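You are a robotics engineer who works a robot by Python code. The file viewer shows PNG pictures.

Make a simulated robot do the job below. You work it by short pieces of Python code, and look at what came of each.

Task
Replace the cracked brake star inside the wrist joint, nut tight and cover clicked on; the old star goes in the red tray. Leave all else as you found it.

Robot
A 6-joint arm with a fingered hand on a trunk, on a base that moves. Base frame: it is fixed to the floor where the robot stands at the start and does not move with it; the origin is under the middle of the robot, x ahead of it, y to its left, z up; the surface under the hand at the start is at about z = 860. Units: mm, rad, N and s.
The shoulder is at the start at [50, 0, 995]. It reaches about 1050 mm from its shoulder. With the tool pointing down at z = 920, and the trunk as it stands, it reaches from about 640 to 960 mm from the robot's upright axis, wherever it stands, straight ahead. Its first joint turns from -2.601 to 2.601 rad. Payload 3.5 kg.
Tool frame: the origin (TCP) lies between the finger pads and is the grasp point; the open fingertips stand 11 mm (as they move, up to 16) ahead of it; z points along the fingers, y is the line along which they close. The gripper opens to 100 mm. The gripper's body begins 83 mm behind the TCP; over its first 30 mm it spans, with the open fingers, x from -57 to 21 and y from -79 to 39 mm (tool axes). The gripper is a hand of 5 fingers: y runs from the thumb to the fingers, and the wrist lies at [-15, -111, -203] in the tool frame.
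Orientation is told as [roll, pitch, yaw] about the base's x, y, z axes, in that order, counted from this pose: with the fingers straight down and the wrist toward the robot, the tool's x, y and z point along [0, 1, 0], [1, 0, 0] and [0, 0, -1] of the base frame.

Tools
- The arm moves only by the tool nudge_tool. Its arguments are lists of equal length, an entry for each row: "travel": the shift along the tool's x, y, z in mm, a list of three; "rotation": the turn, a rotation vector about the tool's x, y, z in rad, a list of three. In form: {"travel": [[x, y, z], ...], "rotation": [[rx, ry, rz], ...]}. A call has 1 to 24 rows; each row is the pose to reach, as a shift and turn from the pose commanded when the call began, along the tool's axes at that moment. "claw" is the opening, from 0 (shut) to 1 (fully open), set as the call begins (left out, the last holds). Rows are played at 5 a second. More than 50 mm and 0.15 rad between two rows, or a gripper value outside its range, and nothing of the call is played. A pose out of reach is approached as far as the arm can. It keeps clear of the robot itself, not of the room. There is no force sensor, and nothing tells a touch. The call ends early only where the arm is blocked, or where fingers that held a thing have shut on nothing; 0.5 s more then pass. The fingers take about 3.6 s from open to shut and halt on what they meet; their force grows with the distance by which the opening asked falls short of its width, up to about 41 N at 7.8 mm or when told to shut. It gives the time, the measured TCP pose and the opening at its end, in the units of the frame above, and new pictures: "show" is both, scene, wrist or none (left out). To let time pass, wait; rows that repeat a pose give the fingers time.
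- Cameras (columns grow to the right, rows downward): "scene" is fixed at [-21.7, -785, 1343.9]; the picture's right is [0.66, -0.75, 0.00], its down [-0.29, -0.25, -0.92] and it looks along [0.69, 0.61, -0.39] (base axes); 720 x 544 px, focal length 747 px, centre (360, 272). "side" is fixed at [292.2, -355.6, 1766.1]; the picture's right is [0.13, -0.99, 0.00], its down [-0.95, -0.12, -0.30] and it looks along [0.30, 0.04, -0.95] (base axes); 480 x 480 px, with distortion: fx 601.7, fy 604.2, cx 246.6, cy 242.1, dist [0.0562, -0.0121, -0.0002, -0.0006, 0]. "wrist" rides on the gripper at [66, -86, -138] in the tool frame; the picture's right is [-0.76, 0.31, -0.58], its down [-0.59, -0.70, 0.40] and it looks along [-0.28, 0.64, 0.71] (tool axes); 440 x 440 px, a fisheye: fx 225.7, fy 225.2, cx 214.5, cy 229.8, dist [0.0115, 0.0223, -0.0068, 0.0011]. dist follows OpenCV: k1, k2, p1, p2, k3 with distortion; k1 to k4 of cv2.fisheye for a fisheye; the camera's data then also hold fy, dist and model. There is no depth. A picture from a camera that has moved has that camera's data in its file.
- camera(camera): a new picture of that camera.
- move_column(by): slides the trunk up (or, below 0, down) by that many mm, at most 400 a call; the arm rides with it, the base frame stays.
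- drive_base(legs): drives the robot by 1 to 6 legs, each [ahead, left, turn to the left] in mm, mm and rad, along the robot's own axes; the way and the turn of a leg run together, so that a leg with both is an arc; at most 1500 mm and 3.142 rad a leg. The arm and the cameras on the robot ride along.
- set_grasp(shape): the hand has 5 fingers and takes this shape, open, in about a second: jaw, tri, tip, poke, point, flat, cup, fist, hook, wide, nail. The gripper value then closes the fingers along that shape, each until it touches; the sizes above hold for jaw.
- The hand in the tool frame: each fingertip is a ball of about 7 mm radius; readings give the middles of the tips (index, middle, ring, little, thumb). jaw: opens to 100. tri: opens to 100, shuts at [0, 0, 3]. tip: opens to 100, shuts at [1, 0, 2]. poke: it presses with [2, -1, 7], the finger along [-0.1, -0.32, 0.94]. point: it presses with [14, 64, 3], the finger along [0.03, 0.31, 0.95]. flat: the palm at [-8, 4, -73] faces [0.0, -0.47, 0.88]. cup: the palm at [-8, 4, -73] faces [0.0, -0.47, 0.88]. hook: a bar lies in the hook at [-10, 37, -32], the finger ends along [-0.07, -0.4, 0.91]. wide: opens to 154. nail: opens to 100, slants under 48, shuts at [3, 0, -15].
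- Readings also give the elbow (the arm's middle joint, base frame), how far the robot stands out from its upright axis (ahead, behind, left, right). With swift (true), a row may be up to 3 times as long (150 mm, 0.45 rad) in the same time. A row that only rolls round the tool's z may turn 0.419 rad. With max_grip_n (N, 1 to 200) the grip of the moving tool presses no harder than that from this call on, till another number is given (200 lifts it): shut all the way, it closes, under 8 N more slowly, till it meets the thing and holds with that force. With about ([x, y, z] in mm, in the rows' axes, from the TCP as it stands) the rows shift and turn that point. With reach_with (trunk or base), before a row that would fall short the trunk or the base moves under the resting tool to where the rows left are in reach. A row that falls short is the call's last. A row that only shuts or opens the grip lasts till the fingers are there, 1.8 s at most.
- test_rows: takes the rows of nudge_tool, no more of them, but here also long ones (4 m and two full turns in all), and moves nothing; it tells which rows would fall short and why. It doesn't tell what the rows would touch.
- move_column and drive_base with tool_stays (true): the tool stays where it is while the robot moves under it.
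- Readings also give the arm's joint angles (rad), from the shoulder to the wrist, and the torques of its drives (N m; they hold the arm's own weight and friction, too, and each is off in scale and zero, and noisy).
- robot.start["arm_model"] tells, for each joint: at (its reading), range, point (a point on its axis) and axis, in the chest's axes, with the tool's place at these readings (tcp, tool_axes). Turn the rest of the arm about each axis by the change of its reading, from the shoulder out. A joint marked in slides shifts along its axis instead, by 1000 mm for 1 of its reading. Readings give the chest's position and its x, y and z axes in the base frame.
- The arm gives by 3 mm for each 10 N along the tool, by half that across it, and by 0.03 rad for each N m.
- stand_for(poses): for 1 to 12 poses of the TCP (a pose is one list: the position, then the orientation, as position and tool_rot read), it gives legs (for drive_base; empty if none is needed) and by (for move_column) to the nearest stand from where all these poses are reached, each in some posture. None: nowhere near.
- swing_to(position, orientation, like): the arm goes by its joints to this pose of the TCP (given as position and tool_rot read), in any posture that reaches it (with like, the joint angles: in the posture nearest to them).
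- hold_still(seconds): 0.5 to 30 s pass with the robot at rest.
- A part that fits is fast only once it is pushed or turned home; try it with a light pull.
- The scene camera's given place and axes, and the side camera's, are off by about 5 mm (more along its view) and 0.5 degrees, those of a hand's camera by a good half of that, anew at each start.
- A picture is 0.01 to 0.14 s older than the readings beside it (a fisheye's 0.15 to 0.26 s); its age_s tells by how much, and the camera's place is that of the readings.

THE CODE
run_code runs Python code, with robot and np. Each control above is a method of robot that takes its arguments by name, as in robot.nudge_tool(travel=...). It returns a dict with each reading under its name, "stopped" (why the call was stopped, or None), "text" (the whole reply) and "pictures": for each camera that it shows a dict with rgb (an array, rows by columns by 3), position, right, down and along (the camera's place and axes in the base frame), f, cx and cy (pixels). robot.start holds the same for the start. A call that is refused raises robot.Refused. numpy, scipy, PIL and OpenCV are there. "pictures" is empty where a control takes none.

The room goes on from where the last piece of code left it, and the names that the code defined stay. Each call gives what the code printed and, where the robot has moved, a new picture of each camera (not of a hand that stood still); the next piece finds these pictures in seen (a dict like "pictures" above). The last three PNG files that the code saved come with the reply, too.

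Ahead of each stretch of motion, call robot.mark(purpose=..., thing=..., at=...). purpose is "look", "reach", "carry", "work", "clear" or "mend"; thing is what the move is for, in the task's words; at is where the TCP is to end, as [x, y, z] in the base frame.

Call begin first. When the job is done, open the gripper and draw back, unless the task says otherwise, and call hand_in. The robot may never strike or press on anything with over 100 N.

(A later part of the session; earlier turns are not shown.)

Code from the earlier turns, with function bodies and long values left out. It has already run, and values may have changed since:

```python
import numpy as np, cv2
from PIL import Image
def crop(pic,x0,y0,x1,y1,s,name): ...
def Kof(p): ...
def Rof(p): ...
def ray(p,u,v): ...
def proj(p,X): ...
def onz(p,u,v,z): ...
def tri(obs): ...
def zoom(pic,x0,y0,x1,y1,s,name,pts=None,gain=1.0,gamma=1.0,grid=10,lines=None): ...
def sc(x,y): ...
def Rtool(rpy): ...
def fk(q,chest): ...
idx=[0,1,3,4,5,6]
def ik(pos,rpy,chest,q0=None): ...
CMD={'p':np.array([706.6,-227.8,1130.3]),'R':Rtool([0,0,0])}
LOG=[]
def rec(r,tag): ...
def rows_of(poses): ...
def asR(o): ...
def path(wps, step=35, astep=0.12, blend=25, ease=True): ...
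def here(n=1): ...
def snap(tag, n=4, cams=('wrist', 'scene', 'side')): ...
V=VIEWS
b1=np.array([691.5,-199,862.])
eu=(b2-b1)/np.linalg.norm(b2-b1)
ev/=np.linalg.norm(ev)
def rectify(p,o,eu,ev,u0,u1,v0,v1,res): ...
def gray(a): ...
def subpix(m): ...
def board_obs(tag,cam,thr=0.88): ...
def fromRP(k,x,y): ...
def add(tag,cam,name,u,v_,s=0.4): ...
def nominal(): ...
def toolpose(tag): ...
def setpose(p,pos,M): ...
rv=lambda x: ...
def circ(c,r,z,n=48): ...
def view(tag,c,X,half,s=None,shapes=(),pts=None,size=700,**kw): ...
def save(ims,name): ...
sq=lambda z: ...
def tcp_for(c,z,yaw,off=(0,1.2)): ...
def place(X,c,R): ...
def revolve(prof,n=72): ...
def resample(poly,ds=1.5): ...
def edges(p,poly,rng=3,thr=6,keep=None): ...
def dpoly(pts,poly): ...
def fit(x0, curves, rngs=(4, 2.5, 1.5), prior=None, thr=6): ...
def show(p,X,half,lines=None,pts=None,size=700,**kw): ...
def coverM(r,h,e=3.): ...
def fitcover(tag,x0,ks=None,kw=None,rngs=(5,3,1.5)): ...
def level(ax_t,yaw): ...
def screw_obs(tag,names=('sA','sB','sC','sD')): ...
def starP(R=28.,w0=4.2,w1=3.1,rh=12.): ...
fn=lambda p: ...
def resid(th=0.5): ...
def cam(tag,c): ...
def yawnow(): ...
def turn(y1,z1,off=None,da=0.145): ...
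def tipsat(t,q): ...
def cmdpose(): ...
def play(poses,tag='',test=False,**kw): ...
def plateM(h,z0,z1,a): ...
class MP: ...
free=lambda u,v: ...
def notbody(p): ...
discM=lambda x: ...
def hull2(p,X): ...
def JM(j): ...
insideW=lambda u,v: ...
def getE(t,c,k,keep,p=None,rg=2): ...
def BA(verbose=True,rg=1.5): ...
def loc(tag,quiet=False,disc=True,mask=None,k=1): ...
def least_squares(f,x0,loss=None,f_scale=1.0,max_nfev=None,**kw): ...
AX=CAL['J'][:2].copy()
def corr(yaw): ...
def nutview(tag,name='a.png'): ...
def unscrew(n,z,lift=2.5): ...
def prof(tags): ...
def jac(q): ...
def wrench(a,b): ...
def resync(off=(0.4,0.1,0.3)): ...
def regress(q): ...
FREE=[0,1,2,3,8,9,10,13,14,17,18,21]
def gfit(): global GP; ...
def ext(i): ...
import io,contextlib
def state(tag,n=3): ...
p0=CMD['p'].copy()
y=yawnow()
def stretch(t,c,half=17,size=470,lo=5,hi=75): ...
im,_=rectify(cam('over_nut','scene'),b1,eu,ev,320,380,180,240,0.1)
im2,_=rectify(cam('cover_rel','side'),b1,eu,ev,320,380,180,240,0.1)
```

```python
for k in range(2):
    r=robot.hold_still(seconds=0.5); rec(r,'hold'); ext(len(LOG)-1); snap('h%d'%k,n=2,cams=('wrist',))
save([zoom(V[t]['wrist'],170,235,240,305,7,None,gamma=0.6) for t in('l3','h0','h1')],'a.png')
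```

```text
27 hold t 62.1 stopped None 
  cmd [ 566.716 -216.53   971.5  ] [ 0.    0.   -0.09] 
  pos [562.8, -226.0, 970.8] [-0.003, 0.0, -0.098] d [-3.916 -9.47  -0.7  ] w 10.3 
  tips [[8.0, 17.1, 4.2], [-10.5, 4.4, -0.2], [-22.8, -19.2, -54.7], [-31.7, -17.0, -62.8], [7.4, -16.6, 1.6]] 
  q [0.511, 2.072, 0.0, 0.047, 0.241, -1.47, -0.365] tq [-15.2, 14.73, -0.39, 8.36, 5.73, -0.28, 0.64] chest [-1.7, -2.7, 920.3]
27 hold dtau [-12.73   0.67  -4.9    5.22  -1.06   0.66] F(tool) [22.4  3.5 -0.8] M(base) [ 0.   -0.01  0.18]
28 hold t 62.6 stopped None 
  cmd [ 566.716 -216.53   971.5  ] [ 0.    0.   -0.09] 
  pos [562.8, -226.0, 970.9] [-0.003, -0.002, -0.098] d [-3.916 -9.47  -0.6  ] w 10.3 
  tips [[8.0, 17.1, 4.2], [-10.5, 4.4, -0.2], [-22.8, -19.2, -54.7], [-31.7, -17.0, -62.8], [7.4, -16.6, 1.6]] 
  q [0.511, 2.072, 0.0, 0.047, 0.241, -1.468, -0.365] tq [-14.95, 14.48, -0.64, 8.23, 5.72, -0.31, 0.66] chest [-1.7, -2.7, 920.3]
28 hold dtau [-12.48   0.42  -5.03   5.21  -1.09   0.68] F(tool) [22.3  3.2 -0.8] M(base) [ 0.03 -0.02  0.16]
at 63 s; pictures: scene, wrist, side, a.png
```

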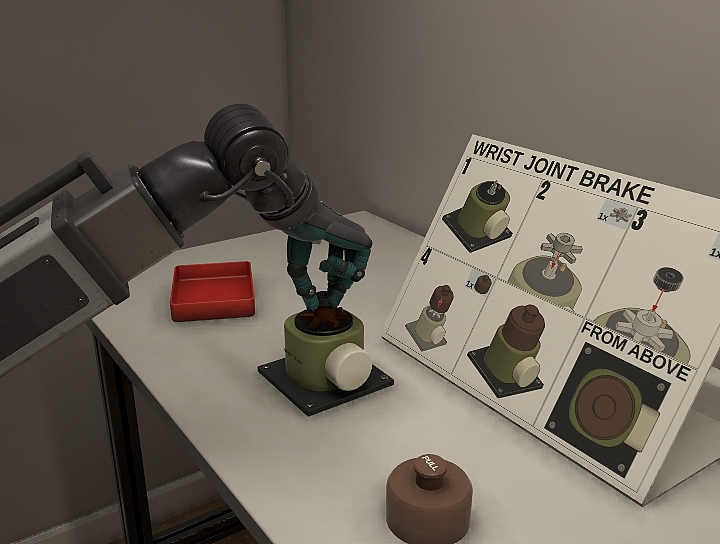

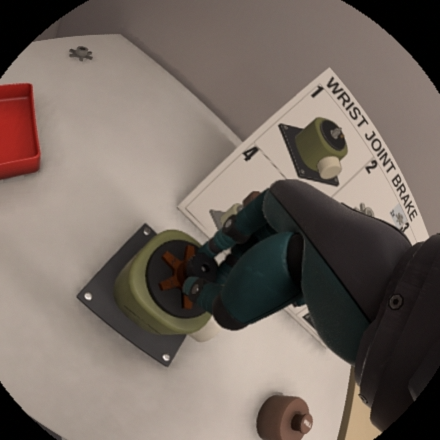

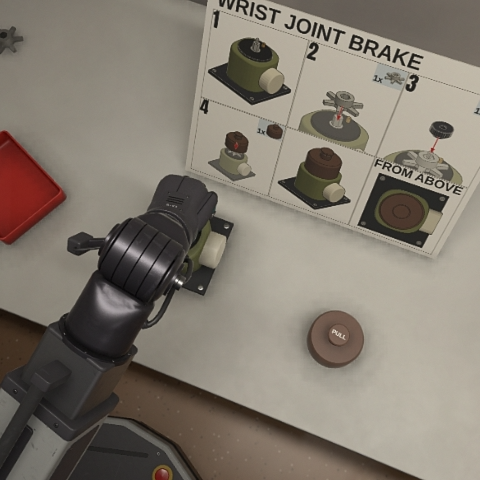

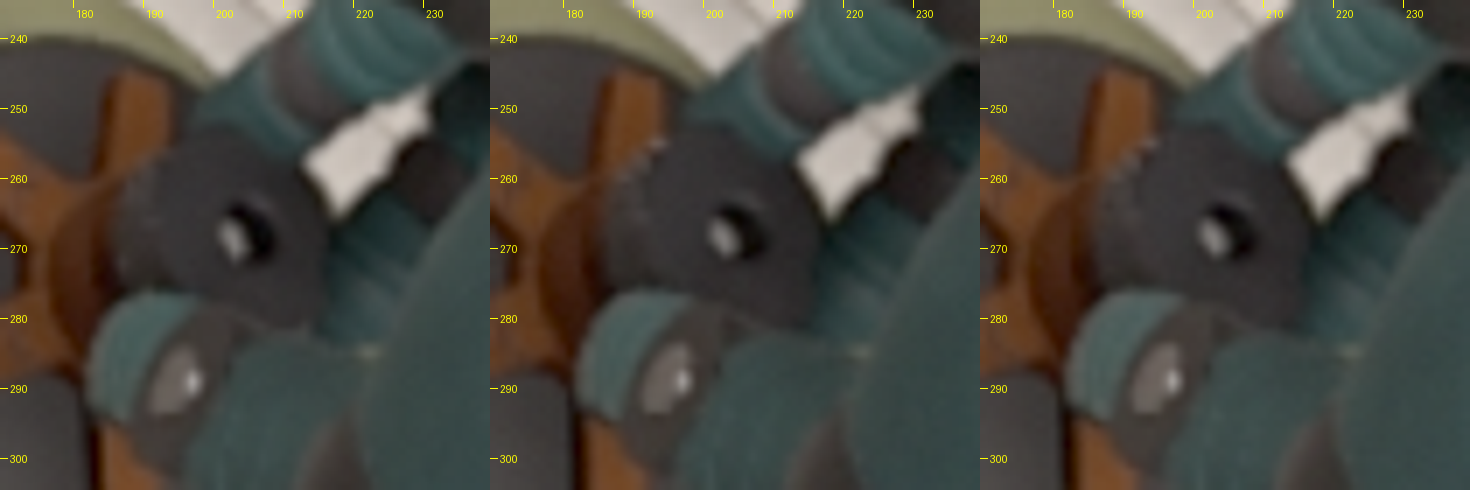

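```python
y=yawnow(); OFF=(8.5,1.0)
robot.mark(purpose='mend',thing='nut',at=tcp_for(AX,972.2,-1.1,OFF).tolist())
pp=[(tcp_for(AX,971.8,y+dy,o),asR(y+dy)) for dy,o in((0,(0,0)),(0,(3,0.5)),(-0.02,(5.5,1)),(-0.06,(6.5,1)),(-0.15,(7.5,1)),(-0.29,OFF),(-0.43,OFF),(-0.57,OFF),(-0.71,OFF),(-0.85,OFF),(-0.96,OFF))]+[(tcp_for(AX,972.2,-1.1,OFF),asR(-1.1))]
play(pp,'regrip',claw=0.32); FREE.append(len(LOG)-1)
play(here(2),'close',claw=0.0,max_grip_n=30)
state('m1')
```

```text
29 regrip t 65.3 stopped None 
  cmd [ 558.119 -222.456  972.2  ] [ 0.   0.  -1.1] 
  pos [557.7, -222.8, 972.9] [0.004, 0.002, -1.101] d [-0.419 -0.344  0.7  ] w 30.4 
  tips [[8.6, 22.5, 4.1], [-9.0, 22.5, 3.8], [-23.1, -17.4, -40.5], [-32.3, -15.9, -49.1], [-0.5, -23.6, 2.9]] 
  q [0.288, 2.073, 0.0, 0.049, -0.45, -1.593, 0.691] tq [-2.64, 12.99, -0.39, 13.25, -0.26, 0.67, -0.01] chest [-1.6, -0.2, 920.5]
30 close t 67.6 stopped None 
  cmd [ 558.119 -222.456  972.2  ] [ 0.   0.  -1.1] 
  pos [554.2, -226.9, 973.4] [0.0, 0.0, -1.108] d [-3.919 -4.444  1.2  ] w 0.0 
  tips [[13.0, 14.3, 3.6], [-8.9, -4.3, 0.6], [-23.3, -19.1, -50.4], [-30.6, -18.0, -58.5], [-2.4, -9.1, 0.9]] 
  q [0.291, 2.072, 0.0, 0.049, -0.456, -1.595, 0.689] tq [-9.45, 14.05, -0.67, 16.68, 2.77, 1.25, 0.15] chest [-1.7, -1.9, 921.0]
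nut in tool [13.445 -2.208 -0.988] hand-cmd (tool) [-4.94   3.135 -0.429]
30 close dtau [-7.01  0.09  3.4   3.05  0.57  0.17] F(tool) [11.2 -6.5  0.5] M(base) [ 0.05 -0.01  0.18]
[[ 19  16   0 147 157 150 156 164 174 197 128   1  15  15  14  13  15  19  19  17  18  66]
 [ 22  18   2  76 191 191 123 102  49   0   0   4  16  15  18  18  19  20  18  11  47  44]
 [ 21  20  11   7  98   0   0   0   0   5  21  14  24  21  21  14  15  13  24  36  46  43]
 [ 24  28  30  36  23  25  31  32  25  26  27  32  30  20  19  19  20  19  25   4  23  24]
 [ 27  29  30  34  39  30  24  29  34  35  40  27  23  26  29  18  13  13   0   0  10  24]]
at 68 s; pictures: scene, wrist, side, a.png
```

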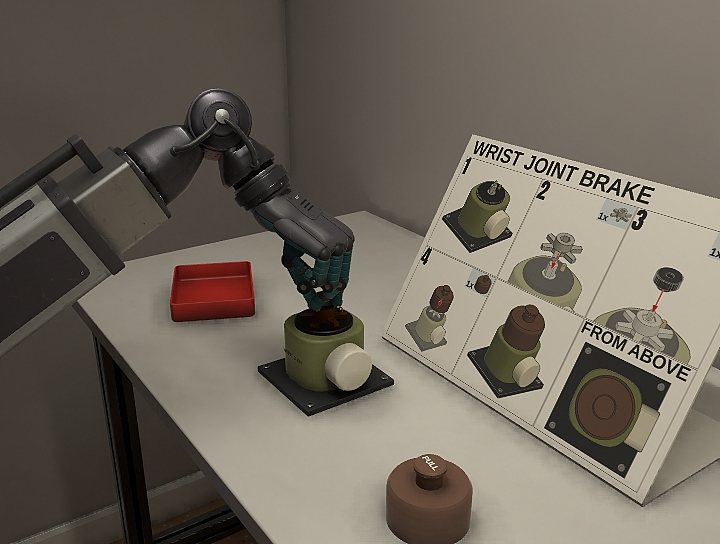

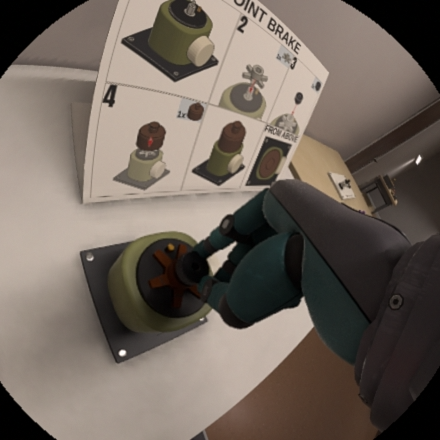

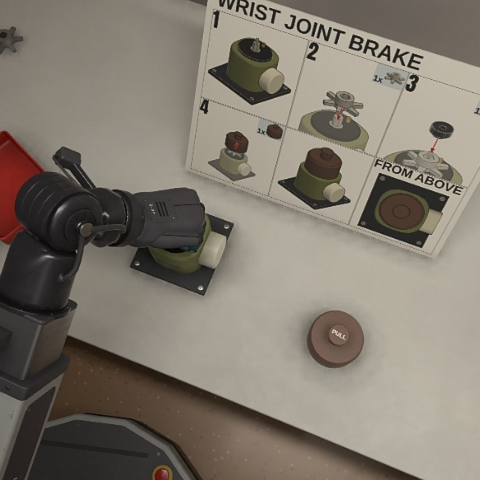

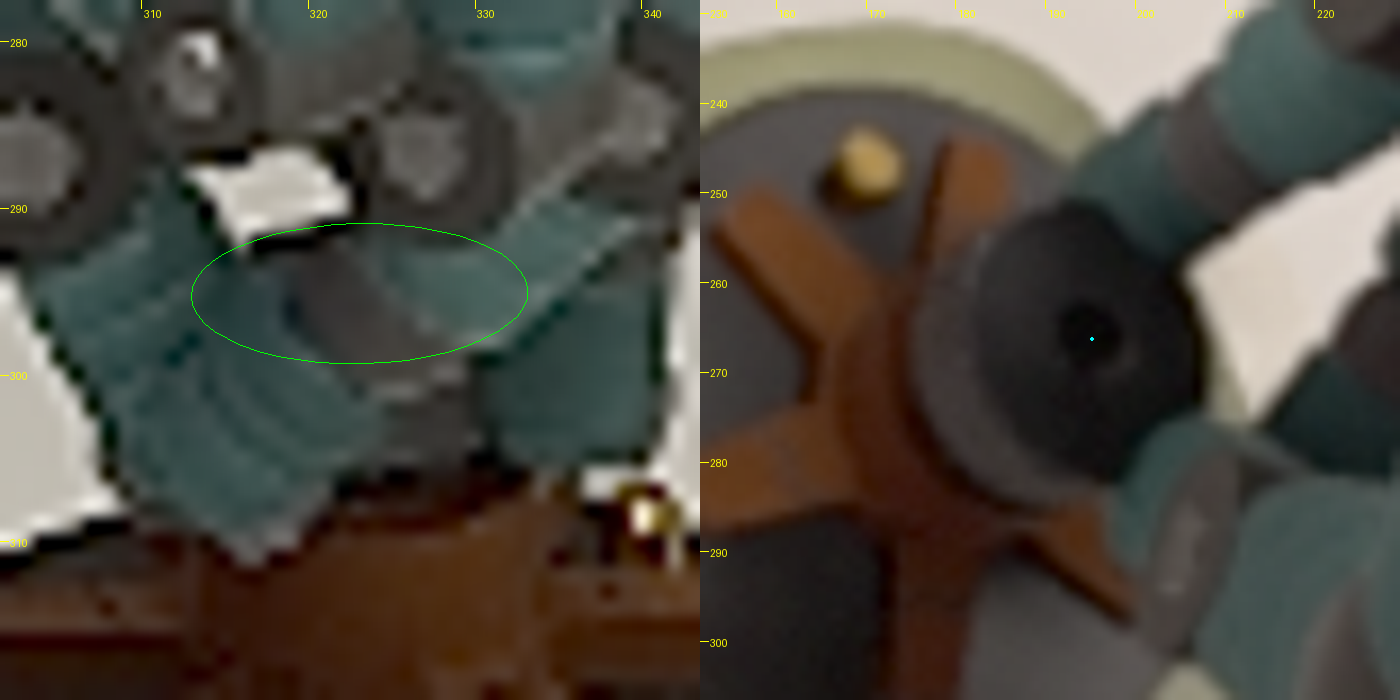

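```python
def ext(i,rn=None):
    r=LOG[i]['r']; d=np.array(r['joint torques'])[idx]-regress(r['joint angles'])@GP; J=jac(r['joint angles']); R=Rtool(r['tool_rot'])
    sg=np.array([0.2,0.6,0.6,0.05,0.15,0.03]); A=np.vstack([J/sg[:,None],np.diag([0,0,0,1/0.06,1/0.06,0])]); w=np.linalg.lstsq(A,np.r_[d/sg,np.zeros(6)],rcond=None)[0]
    rr=np.r_[AX-np.array(r['position'])[:2],0]/1000
    print(i,LOG[i]['tag'],'dtau',d.round(2),'F(tool)',(R.T@w[:3]).round(1),'M(base)',w[3:].round(2),'M axis %.2f'%(w[5]-np.cross(rr,w[:3])[2]))
with contextlib.redirect_stdout(io.StringIO()): gfit()
y=yawnow()
robot.mark(purpose='work',thing='nut',at=tcp_for(AX,972.2,y+0.6,(5,0)).tolist())
play([(tcp_for(AX,972.2,y+dy,o),asR(y+dy)) for dy,o in((0.1,(8,0.8)),(0.24,(7,0.6)),(0.38,(6,0.4)),(0.52,(5.3,0.2)),(0.6,(5,0)))],'twist 3')
state('m2')
```

```text
31 twist 3 t 69.1 stopped None 
  cmd [ 563.751 -223.879  972.2  ] [ 0.   0.  -0.5] 
  pos [560.5, -234.3, 972.4] [-0.01, -0.004, -0.51] d [ -3.251 -10.421   0.2  ] w 0.0 
  tips [[9.4, 11.3, 2.8], [-10.2, -5.7, 0.4], [-22.7, -18.9, -55.4], [-32.0, -16.7, -63.2], [-0.4, -6.8, 1.1]] 
  q [0.431, 2.082, 0.0, 0.037, -0.058, -1.436, 0.061] tq [-18.06, 13.03, -0.54, 8.86, 6.98, -0.04, 0.8] chest [-2.0, -3.6, 920.8]
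nut in tool [15.896 -3.456 -2.249] hand-cmd (tool) [-10.915   3.344   0.785]
31 twist 3 dtau [-15.58  -0.49  -4.66   6.81  -0.88   0.82] F(tool) [28.  -6.5  0.9] M(base) [ 0.09 -0.06  0.12] M axis 0.08
[[ 23  21  22  16  38  79  70  65  70  45  14  18   3 191 185 171 164 154 148 151 180  84]
 [ 23  23  21  12  66  72  65  65  66  67  12  19   9   2   0  73  79 152 188 189  87   0]
 [ 26  23  22  13  74  69  64  65  69  57  13  20  17  18  11   3   0   0   0  93   0  11]
 [168 181   2   9   4  26  35  23  27  30  28  27  30  32  36  39  46  34  25  33  37  36]
 [144  81   2   9  14  14  29  43  44  46  37  28  31  34  34  40  42  50  44  24  33  36]]
at 69 s; pictures: scene, wrist, side, a.png
```

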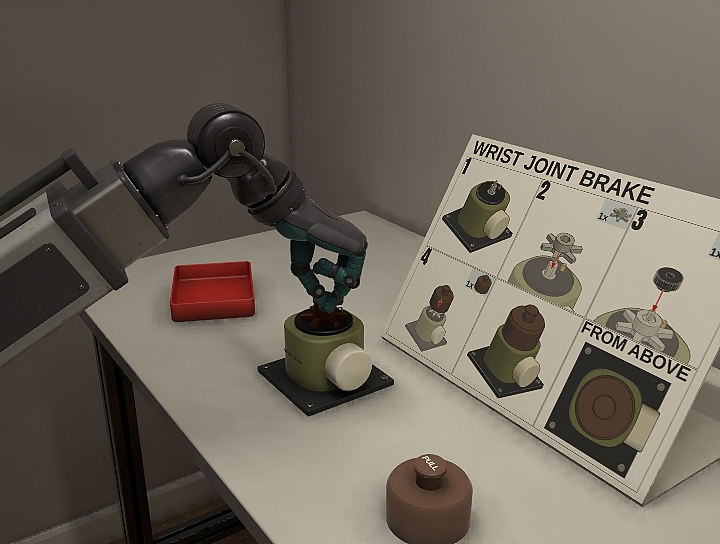

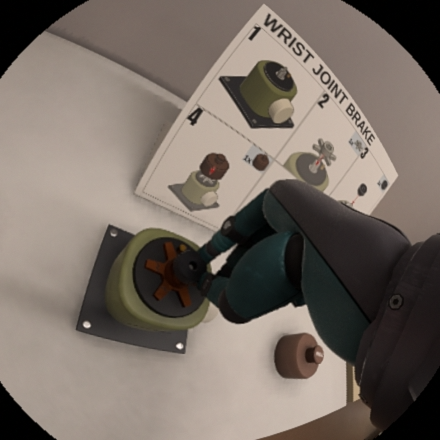

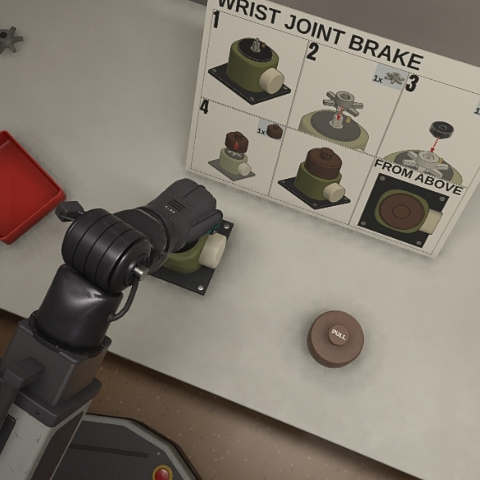

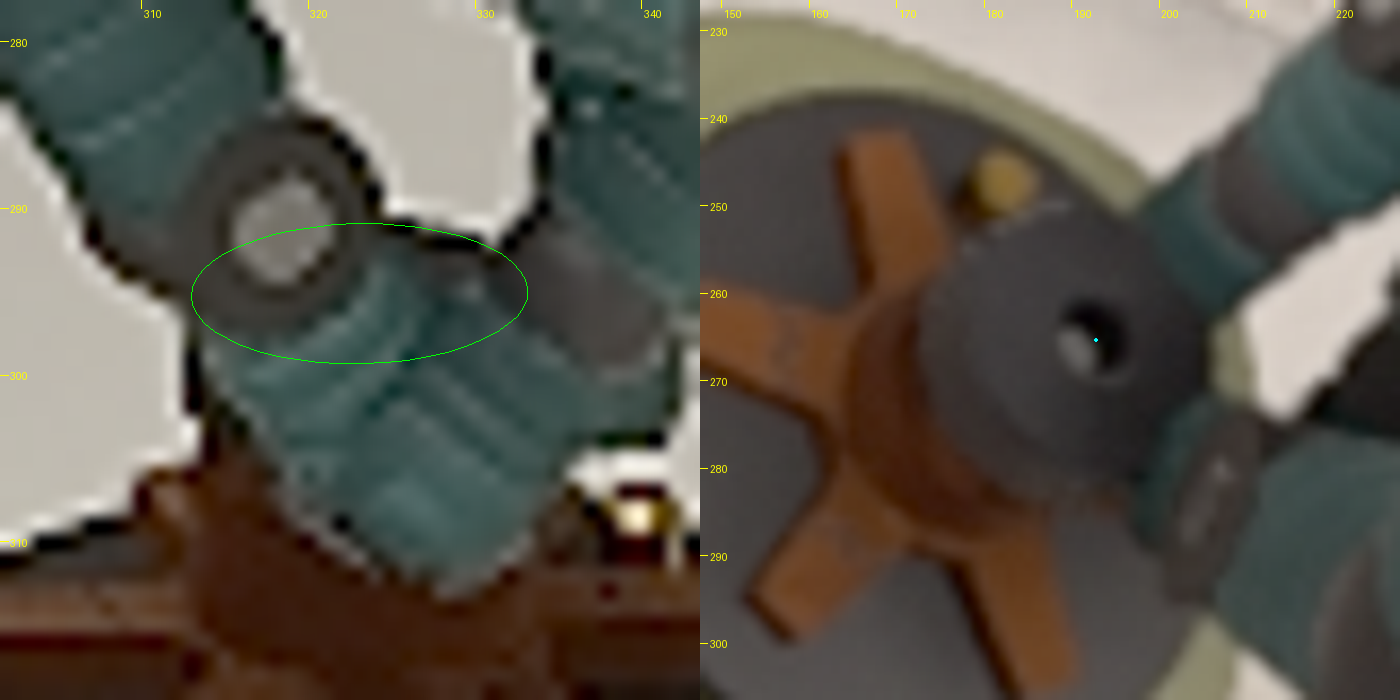

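```python
ch=[0,0,921]
for al in (55,65,75,85):
    q=None
    for yaw in np.arange(-0.7,1.01,0.2):
        rpy=[-np.radians(al),0,yaw]; q,ok=ik(np.array([*AX,970]),rpy,ch,q if q is not None else [0.1,1.8,0,0.1,-1.2,-1.7,0.4]); R=Rtool(rpy)
        t=play([(np.array([*AX,1010]),CMD['R']),(np.array([*AX,1010]),R),(np.array([*AX,970]),R)],test=True).split('\n')[0][:150]
        print(al,round(yaw,1),ok,q[idx].round(2),'wrist',(np.array([*AX,970])+R@[-15,-111,-203]).round(),'cam',(np.array([*AX,970])+R@[66,-86,-138]).round(),t)
```

```text
55 -0.7 True [ 0.05  1.89  0.08 -1.09 -1.64  0.07] wrist [ 583.  -27. 1099.] cam [598. -49. 995.] every row is in reach
55 -0.5 True [ 0.06  1.92  0.05 -1.02 -1.48 -0.05] wrist [ 544.  -28. 1099.] cam [563. -46. 995.] every row is in reach
55 -0.3 True [ 0.08  1.94  0.01 -0.92 -1.32 -0.19] wrist [ 507.  -36. 1099.] cam [529. -50. 995.] every row is in reach
55 -0.1 False [ 0.12  1.97 -0.02 -0.77 -1.17 -0.36] wrist [ 471.  -52. 1099.] cam [496. -61. 995.] would fall short: row 2, 3 (row 2: joint 3 at its end (1 is at the shoulder); short by 1.0 mm and 0.052 rad; the last pose is in reach with the trunk 
55 0.1 False [ 0.19  1.99 -0.05 -0.56 -1.04 -0.6 ] wrist [ 440.  -74. 1099.] cam [466. -78. 995.] would fall short: row 2, 3 (row 2: joint 3 at its end (1 is at the shoulder); short by 2.0 mm and 0.279 rad; the last pose is in reach with the trunk 
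55 0.3 False [ 0.27  2.01 -0.06 -0.28 -0.95 -0.89] wrist [ 414. -102. 1099.] cam [ 439. -101.  995.] would fall short: row 2, 3 (row 2: joint 3 at its end (1 is at the shoulder); short by 2.0 mm and 0.471 rad; the last pose is in reach with the trunk 
55 0.5 False [ 0.37  2.02 -0.07  0.05 -0.93 -1.22] wrist [ 393. -134. 1099.] cam [ 418. -128.  995.] would fall short: row 2, 3 (row 2: joint 3 at its end (1 is at the shoulder); short by 1.0 mm and 0.663 rad; the last pose is in reach with the trunk 
55 0.7 False [ 0.48  2.02 -0.07  0.38 -0.98 -1.55] wrist [ 380. -170. 1099.] cam [ 403. -159.  995.] would fall short: row 2, 3 (row 2: joint 3 at its end (1 is at the shoulder); short by 2.0 mm and 0.803 rad; the last pose is in reach with the trunk 
55 0.9 False [ 0.57  2.   -0.06  0.64 -1.1  -1.83] wrist [ 374. -208. 1099.] cam [ 394. -193.  995.] would fall short: row 2, 3 (row 2: joint 3 at its end (1 is at the shoulder); short by 2.0 mm and 0.96 rad; the last pose is in reach with the trunk m
65 -0.7 True [ 0.02  1.84  0.08 -1.23 -1.65  0.02] wrist [ 596.  -12. 1069.] cam [599. -47. 969.] every row is in reach
65 -0.5 True [ 0.02  1.86  0.04 -1.18 -1.47 -0.07] wrist [ 554.  -10. 1069.] cam [564. -44. 969.] every row is in reach
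65 -0.3 True [ 0.04  1.88  0.01 -1.09 -1.3  -0.18] wrist [ 513.  -17. 1069.] cam [529. -48. 969.] every row is in reach
65 -0.1 False [ 0.07  1.91 -0.03 -0.97 -1.12 -0.33] wrist [ 473.  -32. 1069.] cam [496. -59. 969.] would fall short: row 2, 3 (row 2: joint 3 at its end (1 is at the shoulder); short by 1.0 mm and 0.209 rad; the last pose is in reach with the trunk 
65 0.1 False [ 0.14  1.93 -0.06 -0.77 -0.94 -0.54] wrist [ 438.  -54. 1069.] cam [465. -76. 969.] would fall short: row 2, 3 (row 2: joint 3 at its end (1 is at the shoulder); short by 2.0 mm and 0.454 rad; the last pose is in reach with the trunk 
65 0.3 False [ 0.23  1.96 -0.09 -0.46 -0.8  -0.84] wrist [ 408.  -83. 1069.] cam [439. -99. 969.] would fall short: row 2, 3 (row 2: joint 3 at its end (1 is at the shoulder); short by 2.0 mm and 0.663 rad; the last pose is in reach with the trunk 
65 0.5 False [ 0.34  1.97 -0.1  -0.05 -0.74 -1.24] wrist [ 384. -117. 1069.] cam [ 417. -126.  969.] would fall short: row 2, 3 (row 2: joint 3 at its end (1 is at the shoulder); short by 2.0 mm and 0.838 rad; the last pose is in reach with the trunk 
65 0.7 False [ 0.46  1.97 -0.1   0.37 -0.79 -1.66] wrist [ 367. -155. 1069.] cam [ 402. -158.  969.] would fall short: row 2, 3 (row 2: joint 3 at its end (1 is at the shoulder); short by 1.0 mm and 1.012 rad; the last pose is in reach with the trunk 
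65 0.9 False [ 0.57  1.96 -0.09  0.71 -0.93 -2.  ] wrist [ 358. -196. 1069.] cam [ 393. -192.  969.] would fall short: row 2, 3 (row 2: joint 3 at its end (1 is at the shoulder); short by 2.0 mm and 1.152 rad; the last pose is in reach with the trunk 
75 -0.7 True [ 0.    1.78  0.09 -1.37 -1.65 -0.03] wrist [ 605.   -1. 1037.] cam [597. -49. 942.] every row is in reach
75 -0.5 True [-0.    1.79  0.04 -1.33 -1.47 -0.09] wrist [ 561.    2. 1037.] cam [563. -46. 942.] every row is in reach
75 -0.3 True [ 0.01  1.81  0.   -1.27 -1.27 -0.17] wrist [ 517.   -3. 1037.] cam [528. -50. 942.] every row is in reach
75 -0.1 False [ 0.04  1.84 -0.04 -1.17 -1.07 -0.28] wrist [ 475.  -17. 1037.] cam [496. -61. 942.] would fall short: row 2, 3 (row 2: joint 3 at its end (1 is at the shoulder); short by 2.0 mm and 0.349 rad; the last pose is in reach with the trunk 
75 0.1 False [ 0.1   1.86 -0.08 -1.   -0.86 -0.45] wrist [ 437.  -39. 1037.] cam [466. -78. 942.] would fall short: row 2, 3 (row 2: joint 3 at its end (1 is at the shoulder); short by 3.0 mm and 0.593 rad; the last pose is in reach with the trunk 
75 0.3 False [ 0.19  1.88 -0.1  -0.7  -0.66 -0.74] wrist [ 403.  -69. 1037.] cam [ 440. -101.  942.] would fall short: row 2, 3 (row 2: joint 3 at its end (1 is at the shoulder); short by 3.0 mm and 0.82 rad; the last pose is in reach with the trunk m
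75 0.5 False [ 0.31  1.9  -0.12 -0.19 -0.54 -1.23] wrist [ 377. -104. 1037.] cam [ 419. -129.  942.] would fall short: row 2, 3 (row 2: joint 3 at its end (1 is at the shoulder); short by 1.0 mm and 1.012 rad; the last pose is in reach with the trunk 
75 0.7 False [ 0.44  1.9  -0.12  0.42 -0.58 -1.81] wrist [ 357. -144. 1037.] cam [ 403. -160.  942.] would fall short: row 2, 3 (row 2: joint 3 at its end (1 is at the shoulder); short by 2.0 mm and 1.152 rad; the last pose is in reach with the trunk 
75 0.9 False [ 0.56  1.89 -0.11  0.85 -0.76 -2.22] wrist [ 347. -187. 1037.] cam [ 395. -193.  942.] would fall short: row 2, 3 (row 2: joint 3 at its end (1 is at the shoulder); short by 3.0 mm and 1.309 rad; the last pose is in reach with the trunk 
85 -0.7 True [-0.01  1.72  0.09 -1.51 -1.64 -0.09] wrist [ 611.    6. 1003.] cam [593. -55. 916.] every row is in reach
85 -0.5 True [-0.02  1.73  0.04 -1.48 -1.46 -0.11] wrist [ 565.   10. 1003.] cam [559. -53. 916.] every row is in reach
85 -0.3 False [-0.01  1.74 -0.   -1.44 -1.25 -0.15] wrist [ 519.    5. 1003.] cam [526. -57. 916.] would fall short: row 3 (row 3: joint 3 at its end (1 is at the shoulder); short by 20.0 mm and 0.0 rad; the last pose is in reach with the trunk move
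85 -0.1 False [ 0.02  1.76 -0.05 -1.37 -1.03 -0.21] wrist [ 476.   -8. 1003.] cam [495. -68. 916.] would fall short: row 2, 3 (row 2: joint 3 at its end (1 is at the shoulder); short by 1.0 mm and 0.489 rad; the last pose is in reach with the trunk 
85 0.1 False [ 0.08  1.78 -0.09 -1.26 -0.79 -0.32] wrist [ 436.  -31. 1003.] cam [466. -86. 916.] would fall short: row 2, 3 (row 2: joint 3 at its end (1 is at the shoulder); short by 1.0 mm and 0.785 rad; the last pose is in reach with the trunk 
85 0.3 False [ 0.17  1.8  -0.12 -1.02 -0.54 -0.54] wrist [ 401.  -60. 1003.] cam [ 442. -108.  916.] would fall short: row 2, 3 (row 2: joint 3 at its end (1 is at the shoulder); short by 1.0 mm and 1.012 rad; the last pose is in reach with the trunk 
85 0.5 False [ 0.29  1.81 -0.13 -0.41 -0.33 -1.12] wrist [ 372.  -96. 1003.] cam [ 422. -135.  916.] would fall short: row 2, 3 (row 2: joint 3 at its end (1 is at the shoulder); short by 2.0 mm and 1.152 rad; no clear posture reaches the last pose fr
85 0.7 False [ 0.43  1.81 -0.14  0.59 -0.37 -2.09] wrist [ 352. -137. 1003.] cam [ 408. -165.  916.] would fall short: row 2, 3 (row 2: joint 3 at its end (1 is at the shoulder); short by 3.0 mm and 1.309 rad; no clear posture reaches the last pose fr
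85 0.9 False [ 0.56  1.81 -0.13  1.09 -0.61 -2.56] wrist [ 340. -182. 1003.] cam [ 400. -198.  916.] would fall short: row 2, 3 (row 2: joint 3 at its end (1 is at the shoulder); short by 1.0 mm and 1.466 rad; the last pose is in reach with the trunk
at 69 s; pictures: scene, wrist, side
```

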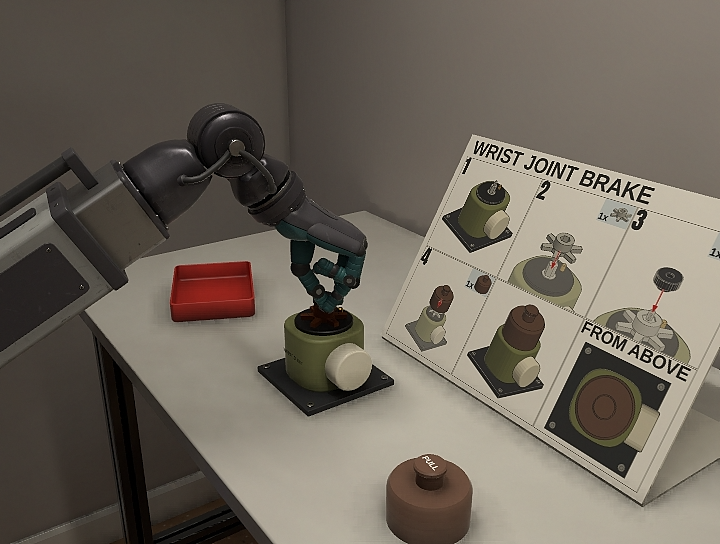

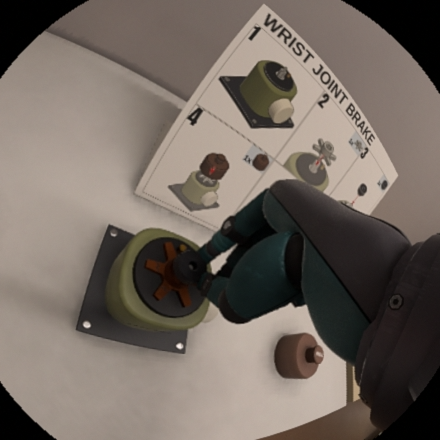

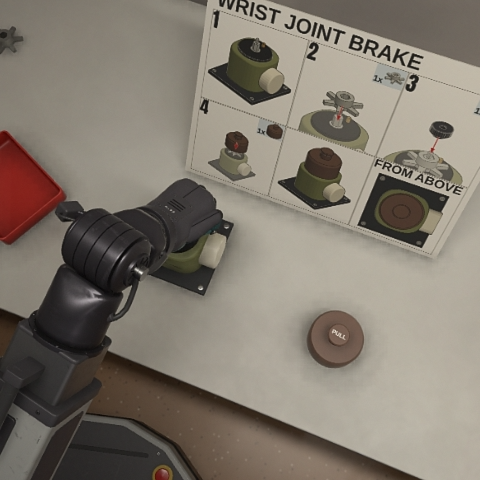

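```python
AL=np.radians(72); YA,YB=-1.06,-0.31
SR=lambda yaw,al=None: Rtool([-(AL if al is None else al),0,yaw])
y=yawnow()
robot.mark(purpose='mend',thing='nut',at=[*AX,970])
play([(tcp_for(AX,z,y,o),asR(y)) for z,o in((972.2,(9,-1)),(972.2,(12,-1)),(972.5,(12,0)),(974,(12,0)),(980,(11,0)),(992,(8,0)),(1005,(4,0)),(1012,(0,0)))],'let go',claw=0.45)
rec(robot.set_grasp(shape='tip'),'tip')
pp=path([([*AX,1000],SR(YA))],astep=0.14)
play(pp+pp[-1:],'side',claw=0.42); FREE.append(len(LOG)-1)
snap('s0'); p,R=loc('s0',disc=False)
tips=np.array(V['s0']['r']['fingertips'])@R.T+p; print(tips)
save([view('s0','scene',[*AX,985],55,gamma=0.7,pts=tips),view('s0','wrist',[*AX,985],55,gamma=0.7,pts=tips,shapes=[circ(AX,12,973.6)])],'a.png')
```

```text
32 let go t 71.1 stopped None 
  cmd [ 566.148 -219.491 1012.   ] [ 0.   0.  -0.5] 
  pos [566.1, -221.8, 1013.5] [-0.001, -0.002, -0.497] d [-0.048 -2.309  1.5  ] w 45.8 
  tips [[8.8, 30.7, 3.9], [-9.0, 30.0, 3.9], [-23.8, -16.7, -41.4], [-33.1, -15.4, -49.5], [0.3, -31.3, 3.7]] 
  q [0.412, 2.15, 0.0, 0.058, -0.054, -1.506, 0.073] tq [-2.65, 13.62, -0.74, 14.98, 0.23, 0.82, 0.02] chest [-0.6, 0.3, 920.0]
33 tip t 72.0 stopped None 
  cmd [ 566.148 -219.491 1012.   ] [ 0.   0.  -0.5] 
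  pos [566.2, -221.8, 1013.4] [0.001, -0.004, -0.497] d [ 0.052 -2.309  1.4  ] w 98.8 
  tips [[0.1, 54.4, -0.2], [-9.2, -10.7, -30.2], [-23.8, -16.7, -41.4], [-33.1, -15.4, -49.5], [0.1, -56.6, 3.6]] 
  q [0.412, 2.15, 0.0, 0.058, -0.052, -1.506, 0.073] tq [-2.52, 13.52, -0.68, 15.84, 0.19, 0.81, 0.02] chest [-0.6, 0.3, 920.0]
34 side t 75.4 stopped None 
  cmd [ 566.148 -219.491 1000.   ] [-1.257  0.    -1.06 ] 
  pos [565.4, -220.1, 999.1] [-1.256, -0.003, -1.062] d [-0.748 -0.609 -0.9  ] w 43.9 
  tips [[0.5, 26.8, 4.2], [-7.9, -12.0, -32.2], [-23.8, -16.7, -41.4], [-33.1, -15.4, -49.5], [0.3, -28.7, 2.4]] 
  q [0.051, 1.813, 0.0, 0.166, -1.398, -1.955, 0.03] tq [-2.53, 17.88, -0.66, 6.77, -0.84, 0.28, 0.02] chest [-0.3, 0.5, 920.0]
loc s0 14 179 0 p [ 566.265 -219.664  999.977] -meas [0.742 0.508 0.75 ] [-3.445 -0.331 -1.873] -cmd [ 0.117 -0.173 -0.023] [-6.138 -2.638 -4.49 ]
[[ 575.908 -244.974  998.385]
 [ 585.047 -195.395 1017.342]
 [ 586.076 -189.314 1035.272]
 [ 590.9   -188.039 1046.625]
 [ 550.435 -195.633  998.761]]
at 75 s; pictures: scene, wrist, side, a.png
```

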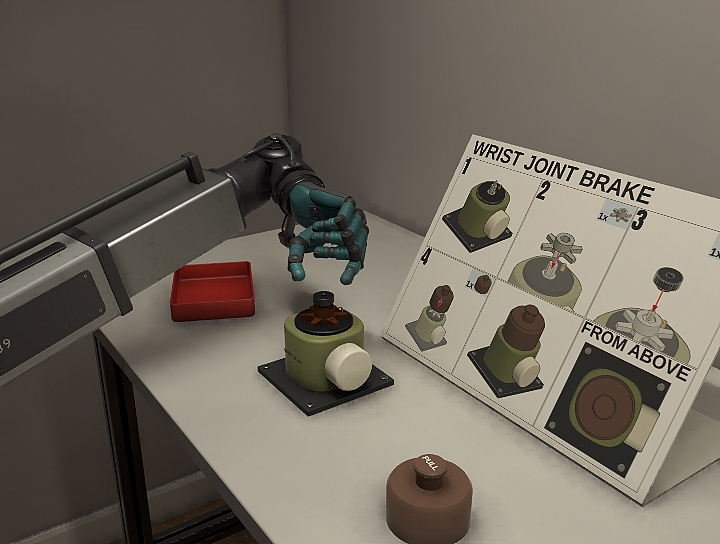

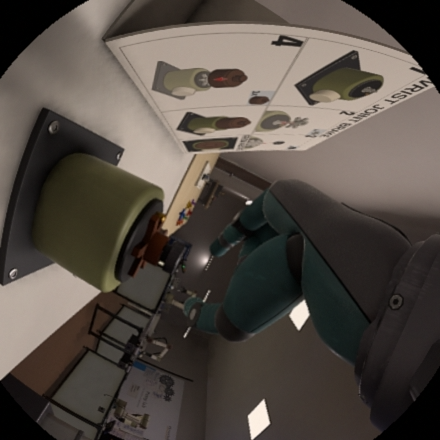

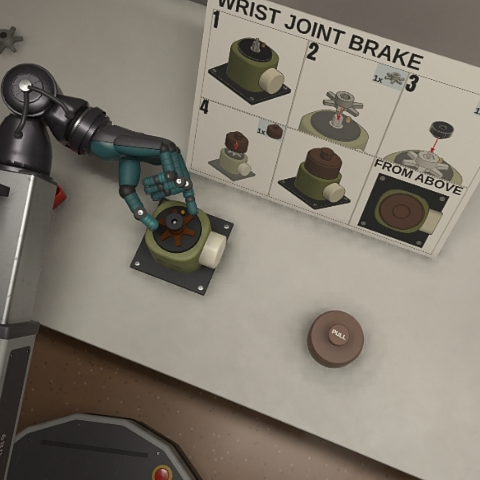

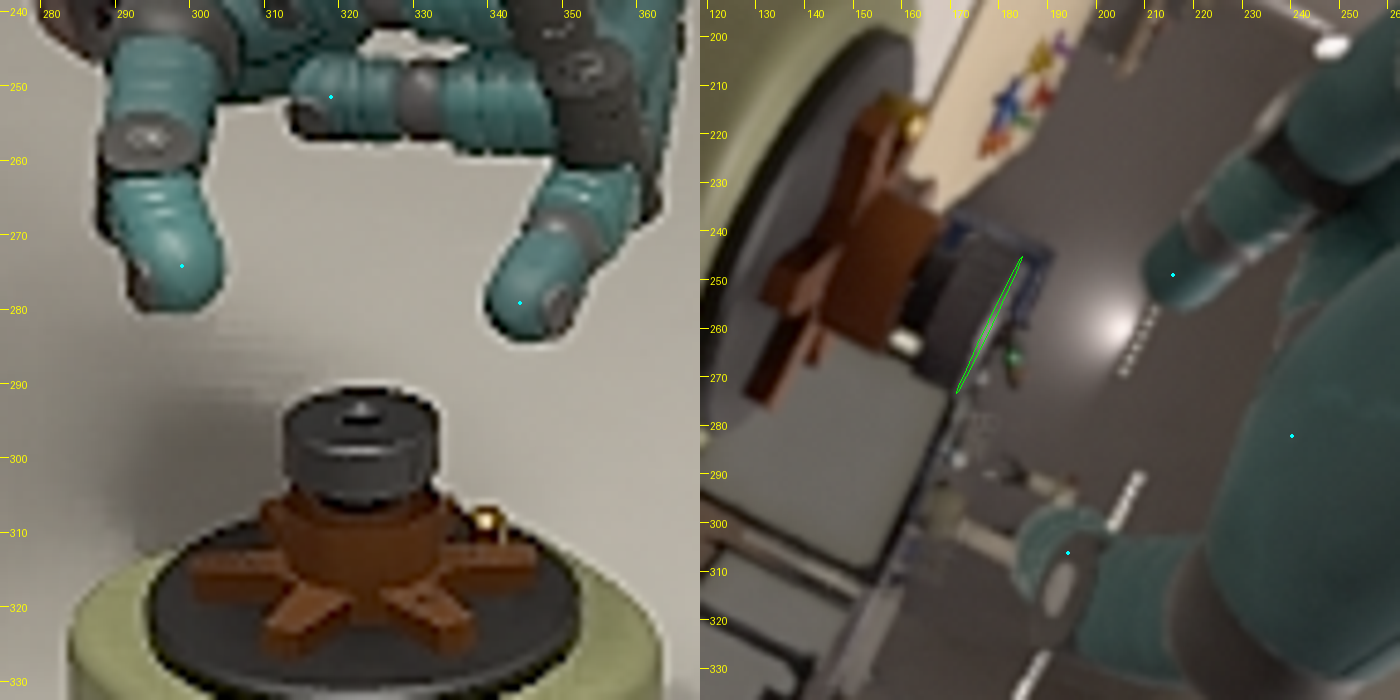

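```python
def knurl(t): 
    g=gray(V[t]['scene']['rgb']); print(t); print(g[[289,290,291,299,304],312:334].round().astype(int))
knurl('over_nut'); knurl('s0')
SC=np.array([0.4,-0.3,2.4])
def spose(yaw,z,sc=None):
    R=SR(yaw); return (np.array([*AX,z])-R@(SC if sc is None else np.array(sc)),R)
g=spose(YA,969.3)
robot.mark(purpose='reach',thing='nut',at=g[0].tolist())
play(path([g],step=12),'side down',claw=0.32); FREE.append(len(LOG)-1)
with contextlib.redirect_stdout(io.StringIO()): gfit()
play(here(2),'pinch',claw=0.0,max_grip_n=36)
def sstate(tag):
    snap(tag,n=3); p,R=loc(tag,quiet=True,disc=False); print('nut mid in tool',R.T@(np.array([*AX,969.3])-p),'hand-cmd (tool)',R.T@(p-CMD['p'])); ext(len(LOG)-1); knurl(tag)
    save([view(tag,c,[*AX,968],32,gamma=0.6,size=500) for c in('scene','wrist','side')],'a.png')
sstate('s1')
```

```text
over_nut
[[142 141 141 140 141 140 141 141 141 140 139 140 140 140 139 138 148 121  51 106 120 169]
 [143 142 142 143 142 144 150 158 168 175 178 178 178 177 175 165 160 158 158 152 147 143]
 [142 143 146 155 168 183 129  97  47   0   0   0   0   0   0  62  48 147 176 158 147 140]
 [160   3  22  20  21  19  22  37  43  52  67  65  67  56  34  26  33  24  23  22  33  15]
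 [162 172   0  12  35  21  23  24  24  24  26  27  27  28  28  29  32  30  37  16   0 109]]
s0
[[100 101 102 102 112 115 118 127 125 127 128 130 132 133 136 136 138 137 138 139 140 140]
 [100  97 103 104 115 117 125 132 146 154 160 164 164 165 166 161 156 147 141 140 139 139]
 [ 98 100 104 114 122 146 104  84  42   1   2   2   1   1   0  60  46 159 173 159 148 140]
 [ 67  21  26  20  18  26  39  68  90  97 118 114 123 106  68  55  42  29  26  27  35  19]
 [ 60  71   2  19  22  24  24  24  24  26  27  29  30  31  31  34  37  36  39  18   0  92]]
35 side down t 76.7 stopped None 
  cmd [ 568.178 -218.698  970.422] [-1.257  0.    -1.06 ] 
  pos [567.4, -219.8, 970.3] [-1.258, -0.009, -1.063] d [-0.778 -1.102 -0.122] w 31.4 
  tips [[8.2, 14.8, 3.2], [-8.0, -14.2, -36.3], [-23.0, -17.5, -44.8], [-32.1, -17.2, -53.5], [-0.3, -18.4, 1.7]] 
  q [0.051, 1.766, 0.0, 0.161, -1.382, -1.946, 0.079] tq [-2.42, 16.12, -0.67, 7.36, -0.37, 0.77, 0.11] chest [-0.8, 0.7, 920.1]
36 pinch t 77.8 stopped None 
  cmd [ 568.178 -218.698  970.422] [-1.257  0.    -1.06 ] 
  pos [565.7, -219.4, 969.4] [-1.256, -0.005, -1.063] d [-2.478 -0.702 -1.022] w 21.1 
  tips [[1.0, 14.8, 3.3], [-8.1, -17.0, -42.4], [-22.9, -18.9, -50.3], [-31.2, -16.2, -60.0], [-0.1, -17.2, 2.3]] 
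  q [0.051, 1.766, 0.0, 0.161, -1.381, -1.946, 0.079] tq [-2.18, 17.49, -0.47, 9.98, -0.92, 1.28, 0.12] chest [-0.7, 0.8, 920.0]
nut mid in tool [ 0.752 -0.58  -0.274] hand-cmd (tool) [-0.354  0.281  2.675]
36 pinch dtau [ 0.13  0.76  3.81 -0.2   0.97 -0.01] F(tool) [-0.7  3.3 -2.4] M(base) [0.02 0.01 0.09] M axis 0.09
s1
[[ 52 108 133 109 129 127 128 134 135 137 139 139 142 142 144 142 143 142 142 142 142 143]
 [ 70  60 143 110 131 130 135 144 157 166 172 176 176 177 176 170 164 152 145 143 144 143]
 [ 71  52 127 123 135 165 114  90  44   0   0   0   0   0   0  65  50 168 181 163 151 144]
 [ 68  39  10  16  14  25  29  75  91  97 119 115 123 106  67  54  44  27   3  55  72  77]
 [ 42  37   5  16  21  21  25  24  24  25  26  27  28  29  28  30  33  31  40  15  37  42]]
at 78 s; pictures: scene, wrist, side, a.png
```

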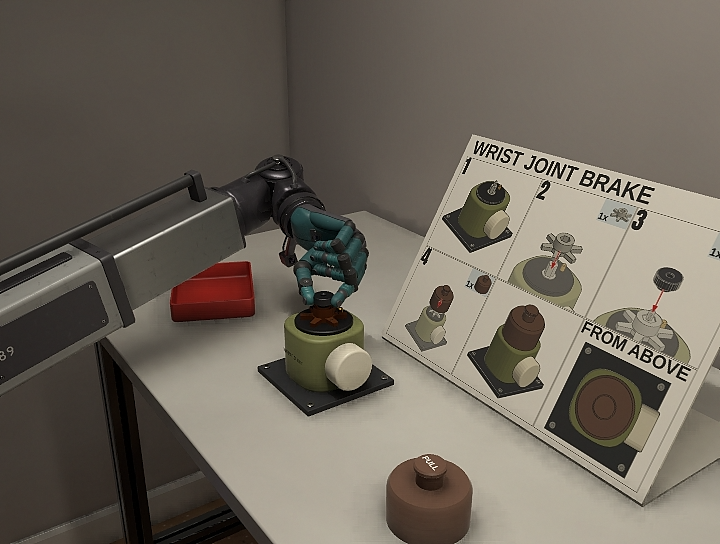

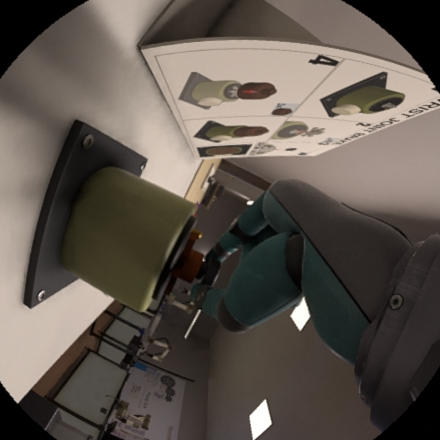

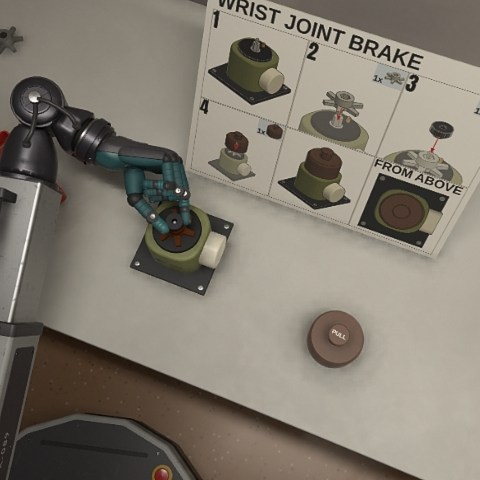

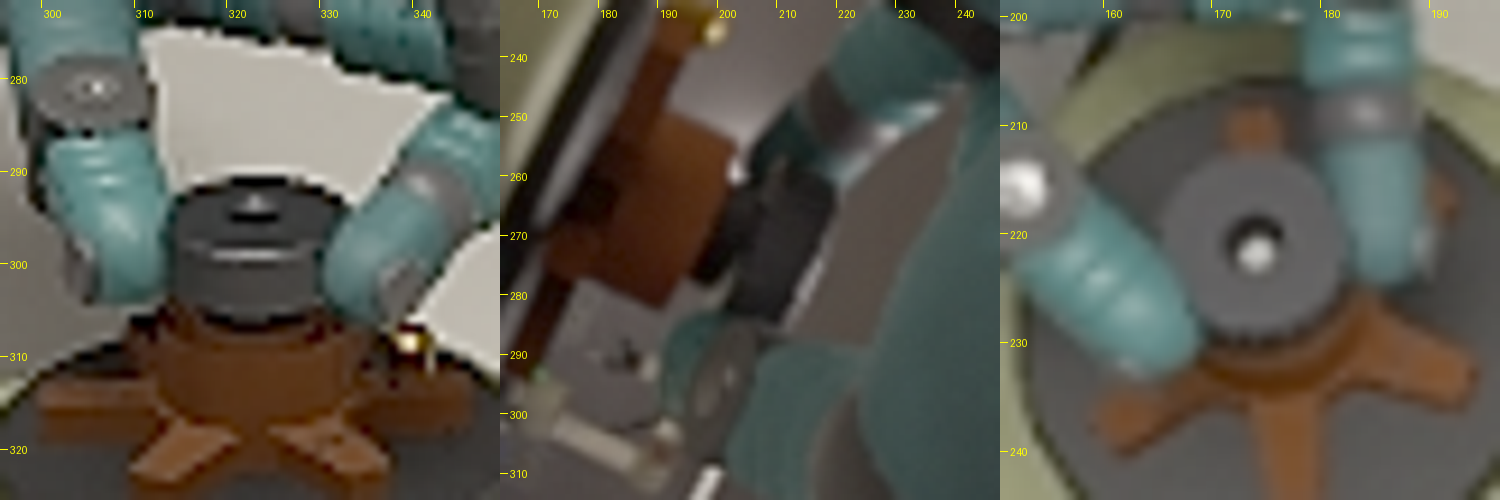

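```python
FREE.remove(35)
with contextlib.redirect_stdout(io.StringIO()): gfit()
ext(34); ext(35); ext(36)
robot.mark(purpose='work',thing='nut',at=spose(YB,969.5)[0].tolist())
play([spose(YA+d,969.5) for d in(0.07,0.19,0.31,0.38)],'side twist')
sstate('s2')
```

```text
34 side dtau [-0.08  0.03  0.19  0.04  0.01 -0.02] F(tool) [ 0.1 -0.  -0.1] M(base) [0.01 0.01 0.02] M axis 0.02
35 side down dtau [ 0.03 -1.78  2.06  0.52  0.56  0.07] F(tool) [ 2.8  2.1 -0.6] M(base) [0.01 0.03 0.05] M axis 0.05
36 pinch dtau [ 0.27 -0.41  4.68 -0.03  1.07  0.08] F(tool) [ 0.5  4.2 -2.7] M(base) [ 0.    0.02 -0.07] M axis -0.07
37 side twist t 78.9 stopped None 
  cmd [ 567.739 -218.001  970.622] [-1.257  0.    -0.68 ] 
  pos [564.2, -219.0, 970.6] [-1.255, 0.003, -0.694] d [-3.539 -0.999 -0.022] w 22.5 
  tips [[1.3, 16.6, 2.5], [-8.6, -15.5, -49.6], [-22.7, -18.5, -55.2], [-32.2, -16.8, -62.6], [1.6, -15.5, 0.4]] 
  q [0.005, 1.796, 0.0, 0.086, -1.33, -1.646, -0.024] tq [-2.38, 16.02, -0.53, 14.16, -0.99, 2.19, 0.07] chest [-0.5, 0.0, 920.8]
nut mid in tool [1.023 1.653 0.425] hand-cmd (tool) [-0.442 -1.797  2.053]
37 side twist dtau [ 0.07 -0.1   8.04 -0.07  1.87  0.03] F(tool) [-0.3  8.  -2.4] M(base) [0.01 0.05 0.05] M axis 0.05
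s2
[[144 145 144 145 144 146 144 145 145 144 144 145 145 145 145 144 145 143 143 159  96  27]
 [147 145 145 146 147 150 154 163 172 181 183 183 184 182 180 172 165 155 148 160  95  26]
 [149 147 150 158 171 187 134 100  49   0   0   0   0   0   0  66  51 152 182 177 102  51]
 [ 75  77  25   7   2  26  29  75  90  97 119 114 124 106  74  56  38  24  25  23  14  60]
 [ 37  32  17  10   9  24  22  25  25  25  27  28  29  30  30  31  34  33  50  14   0  64]]
at 79 s; pictures: scene, wrist, side, a.png
```

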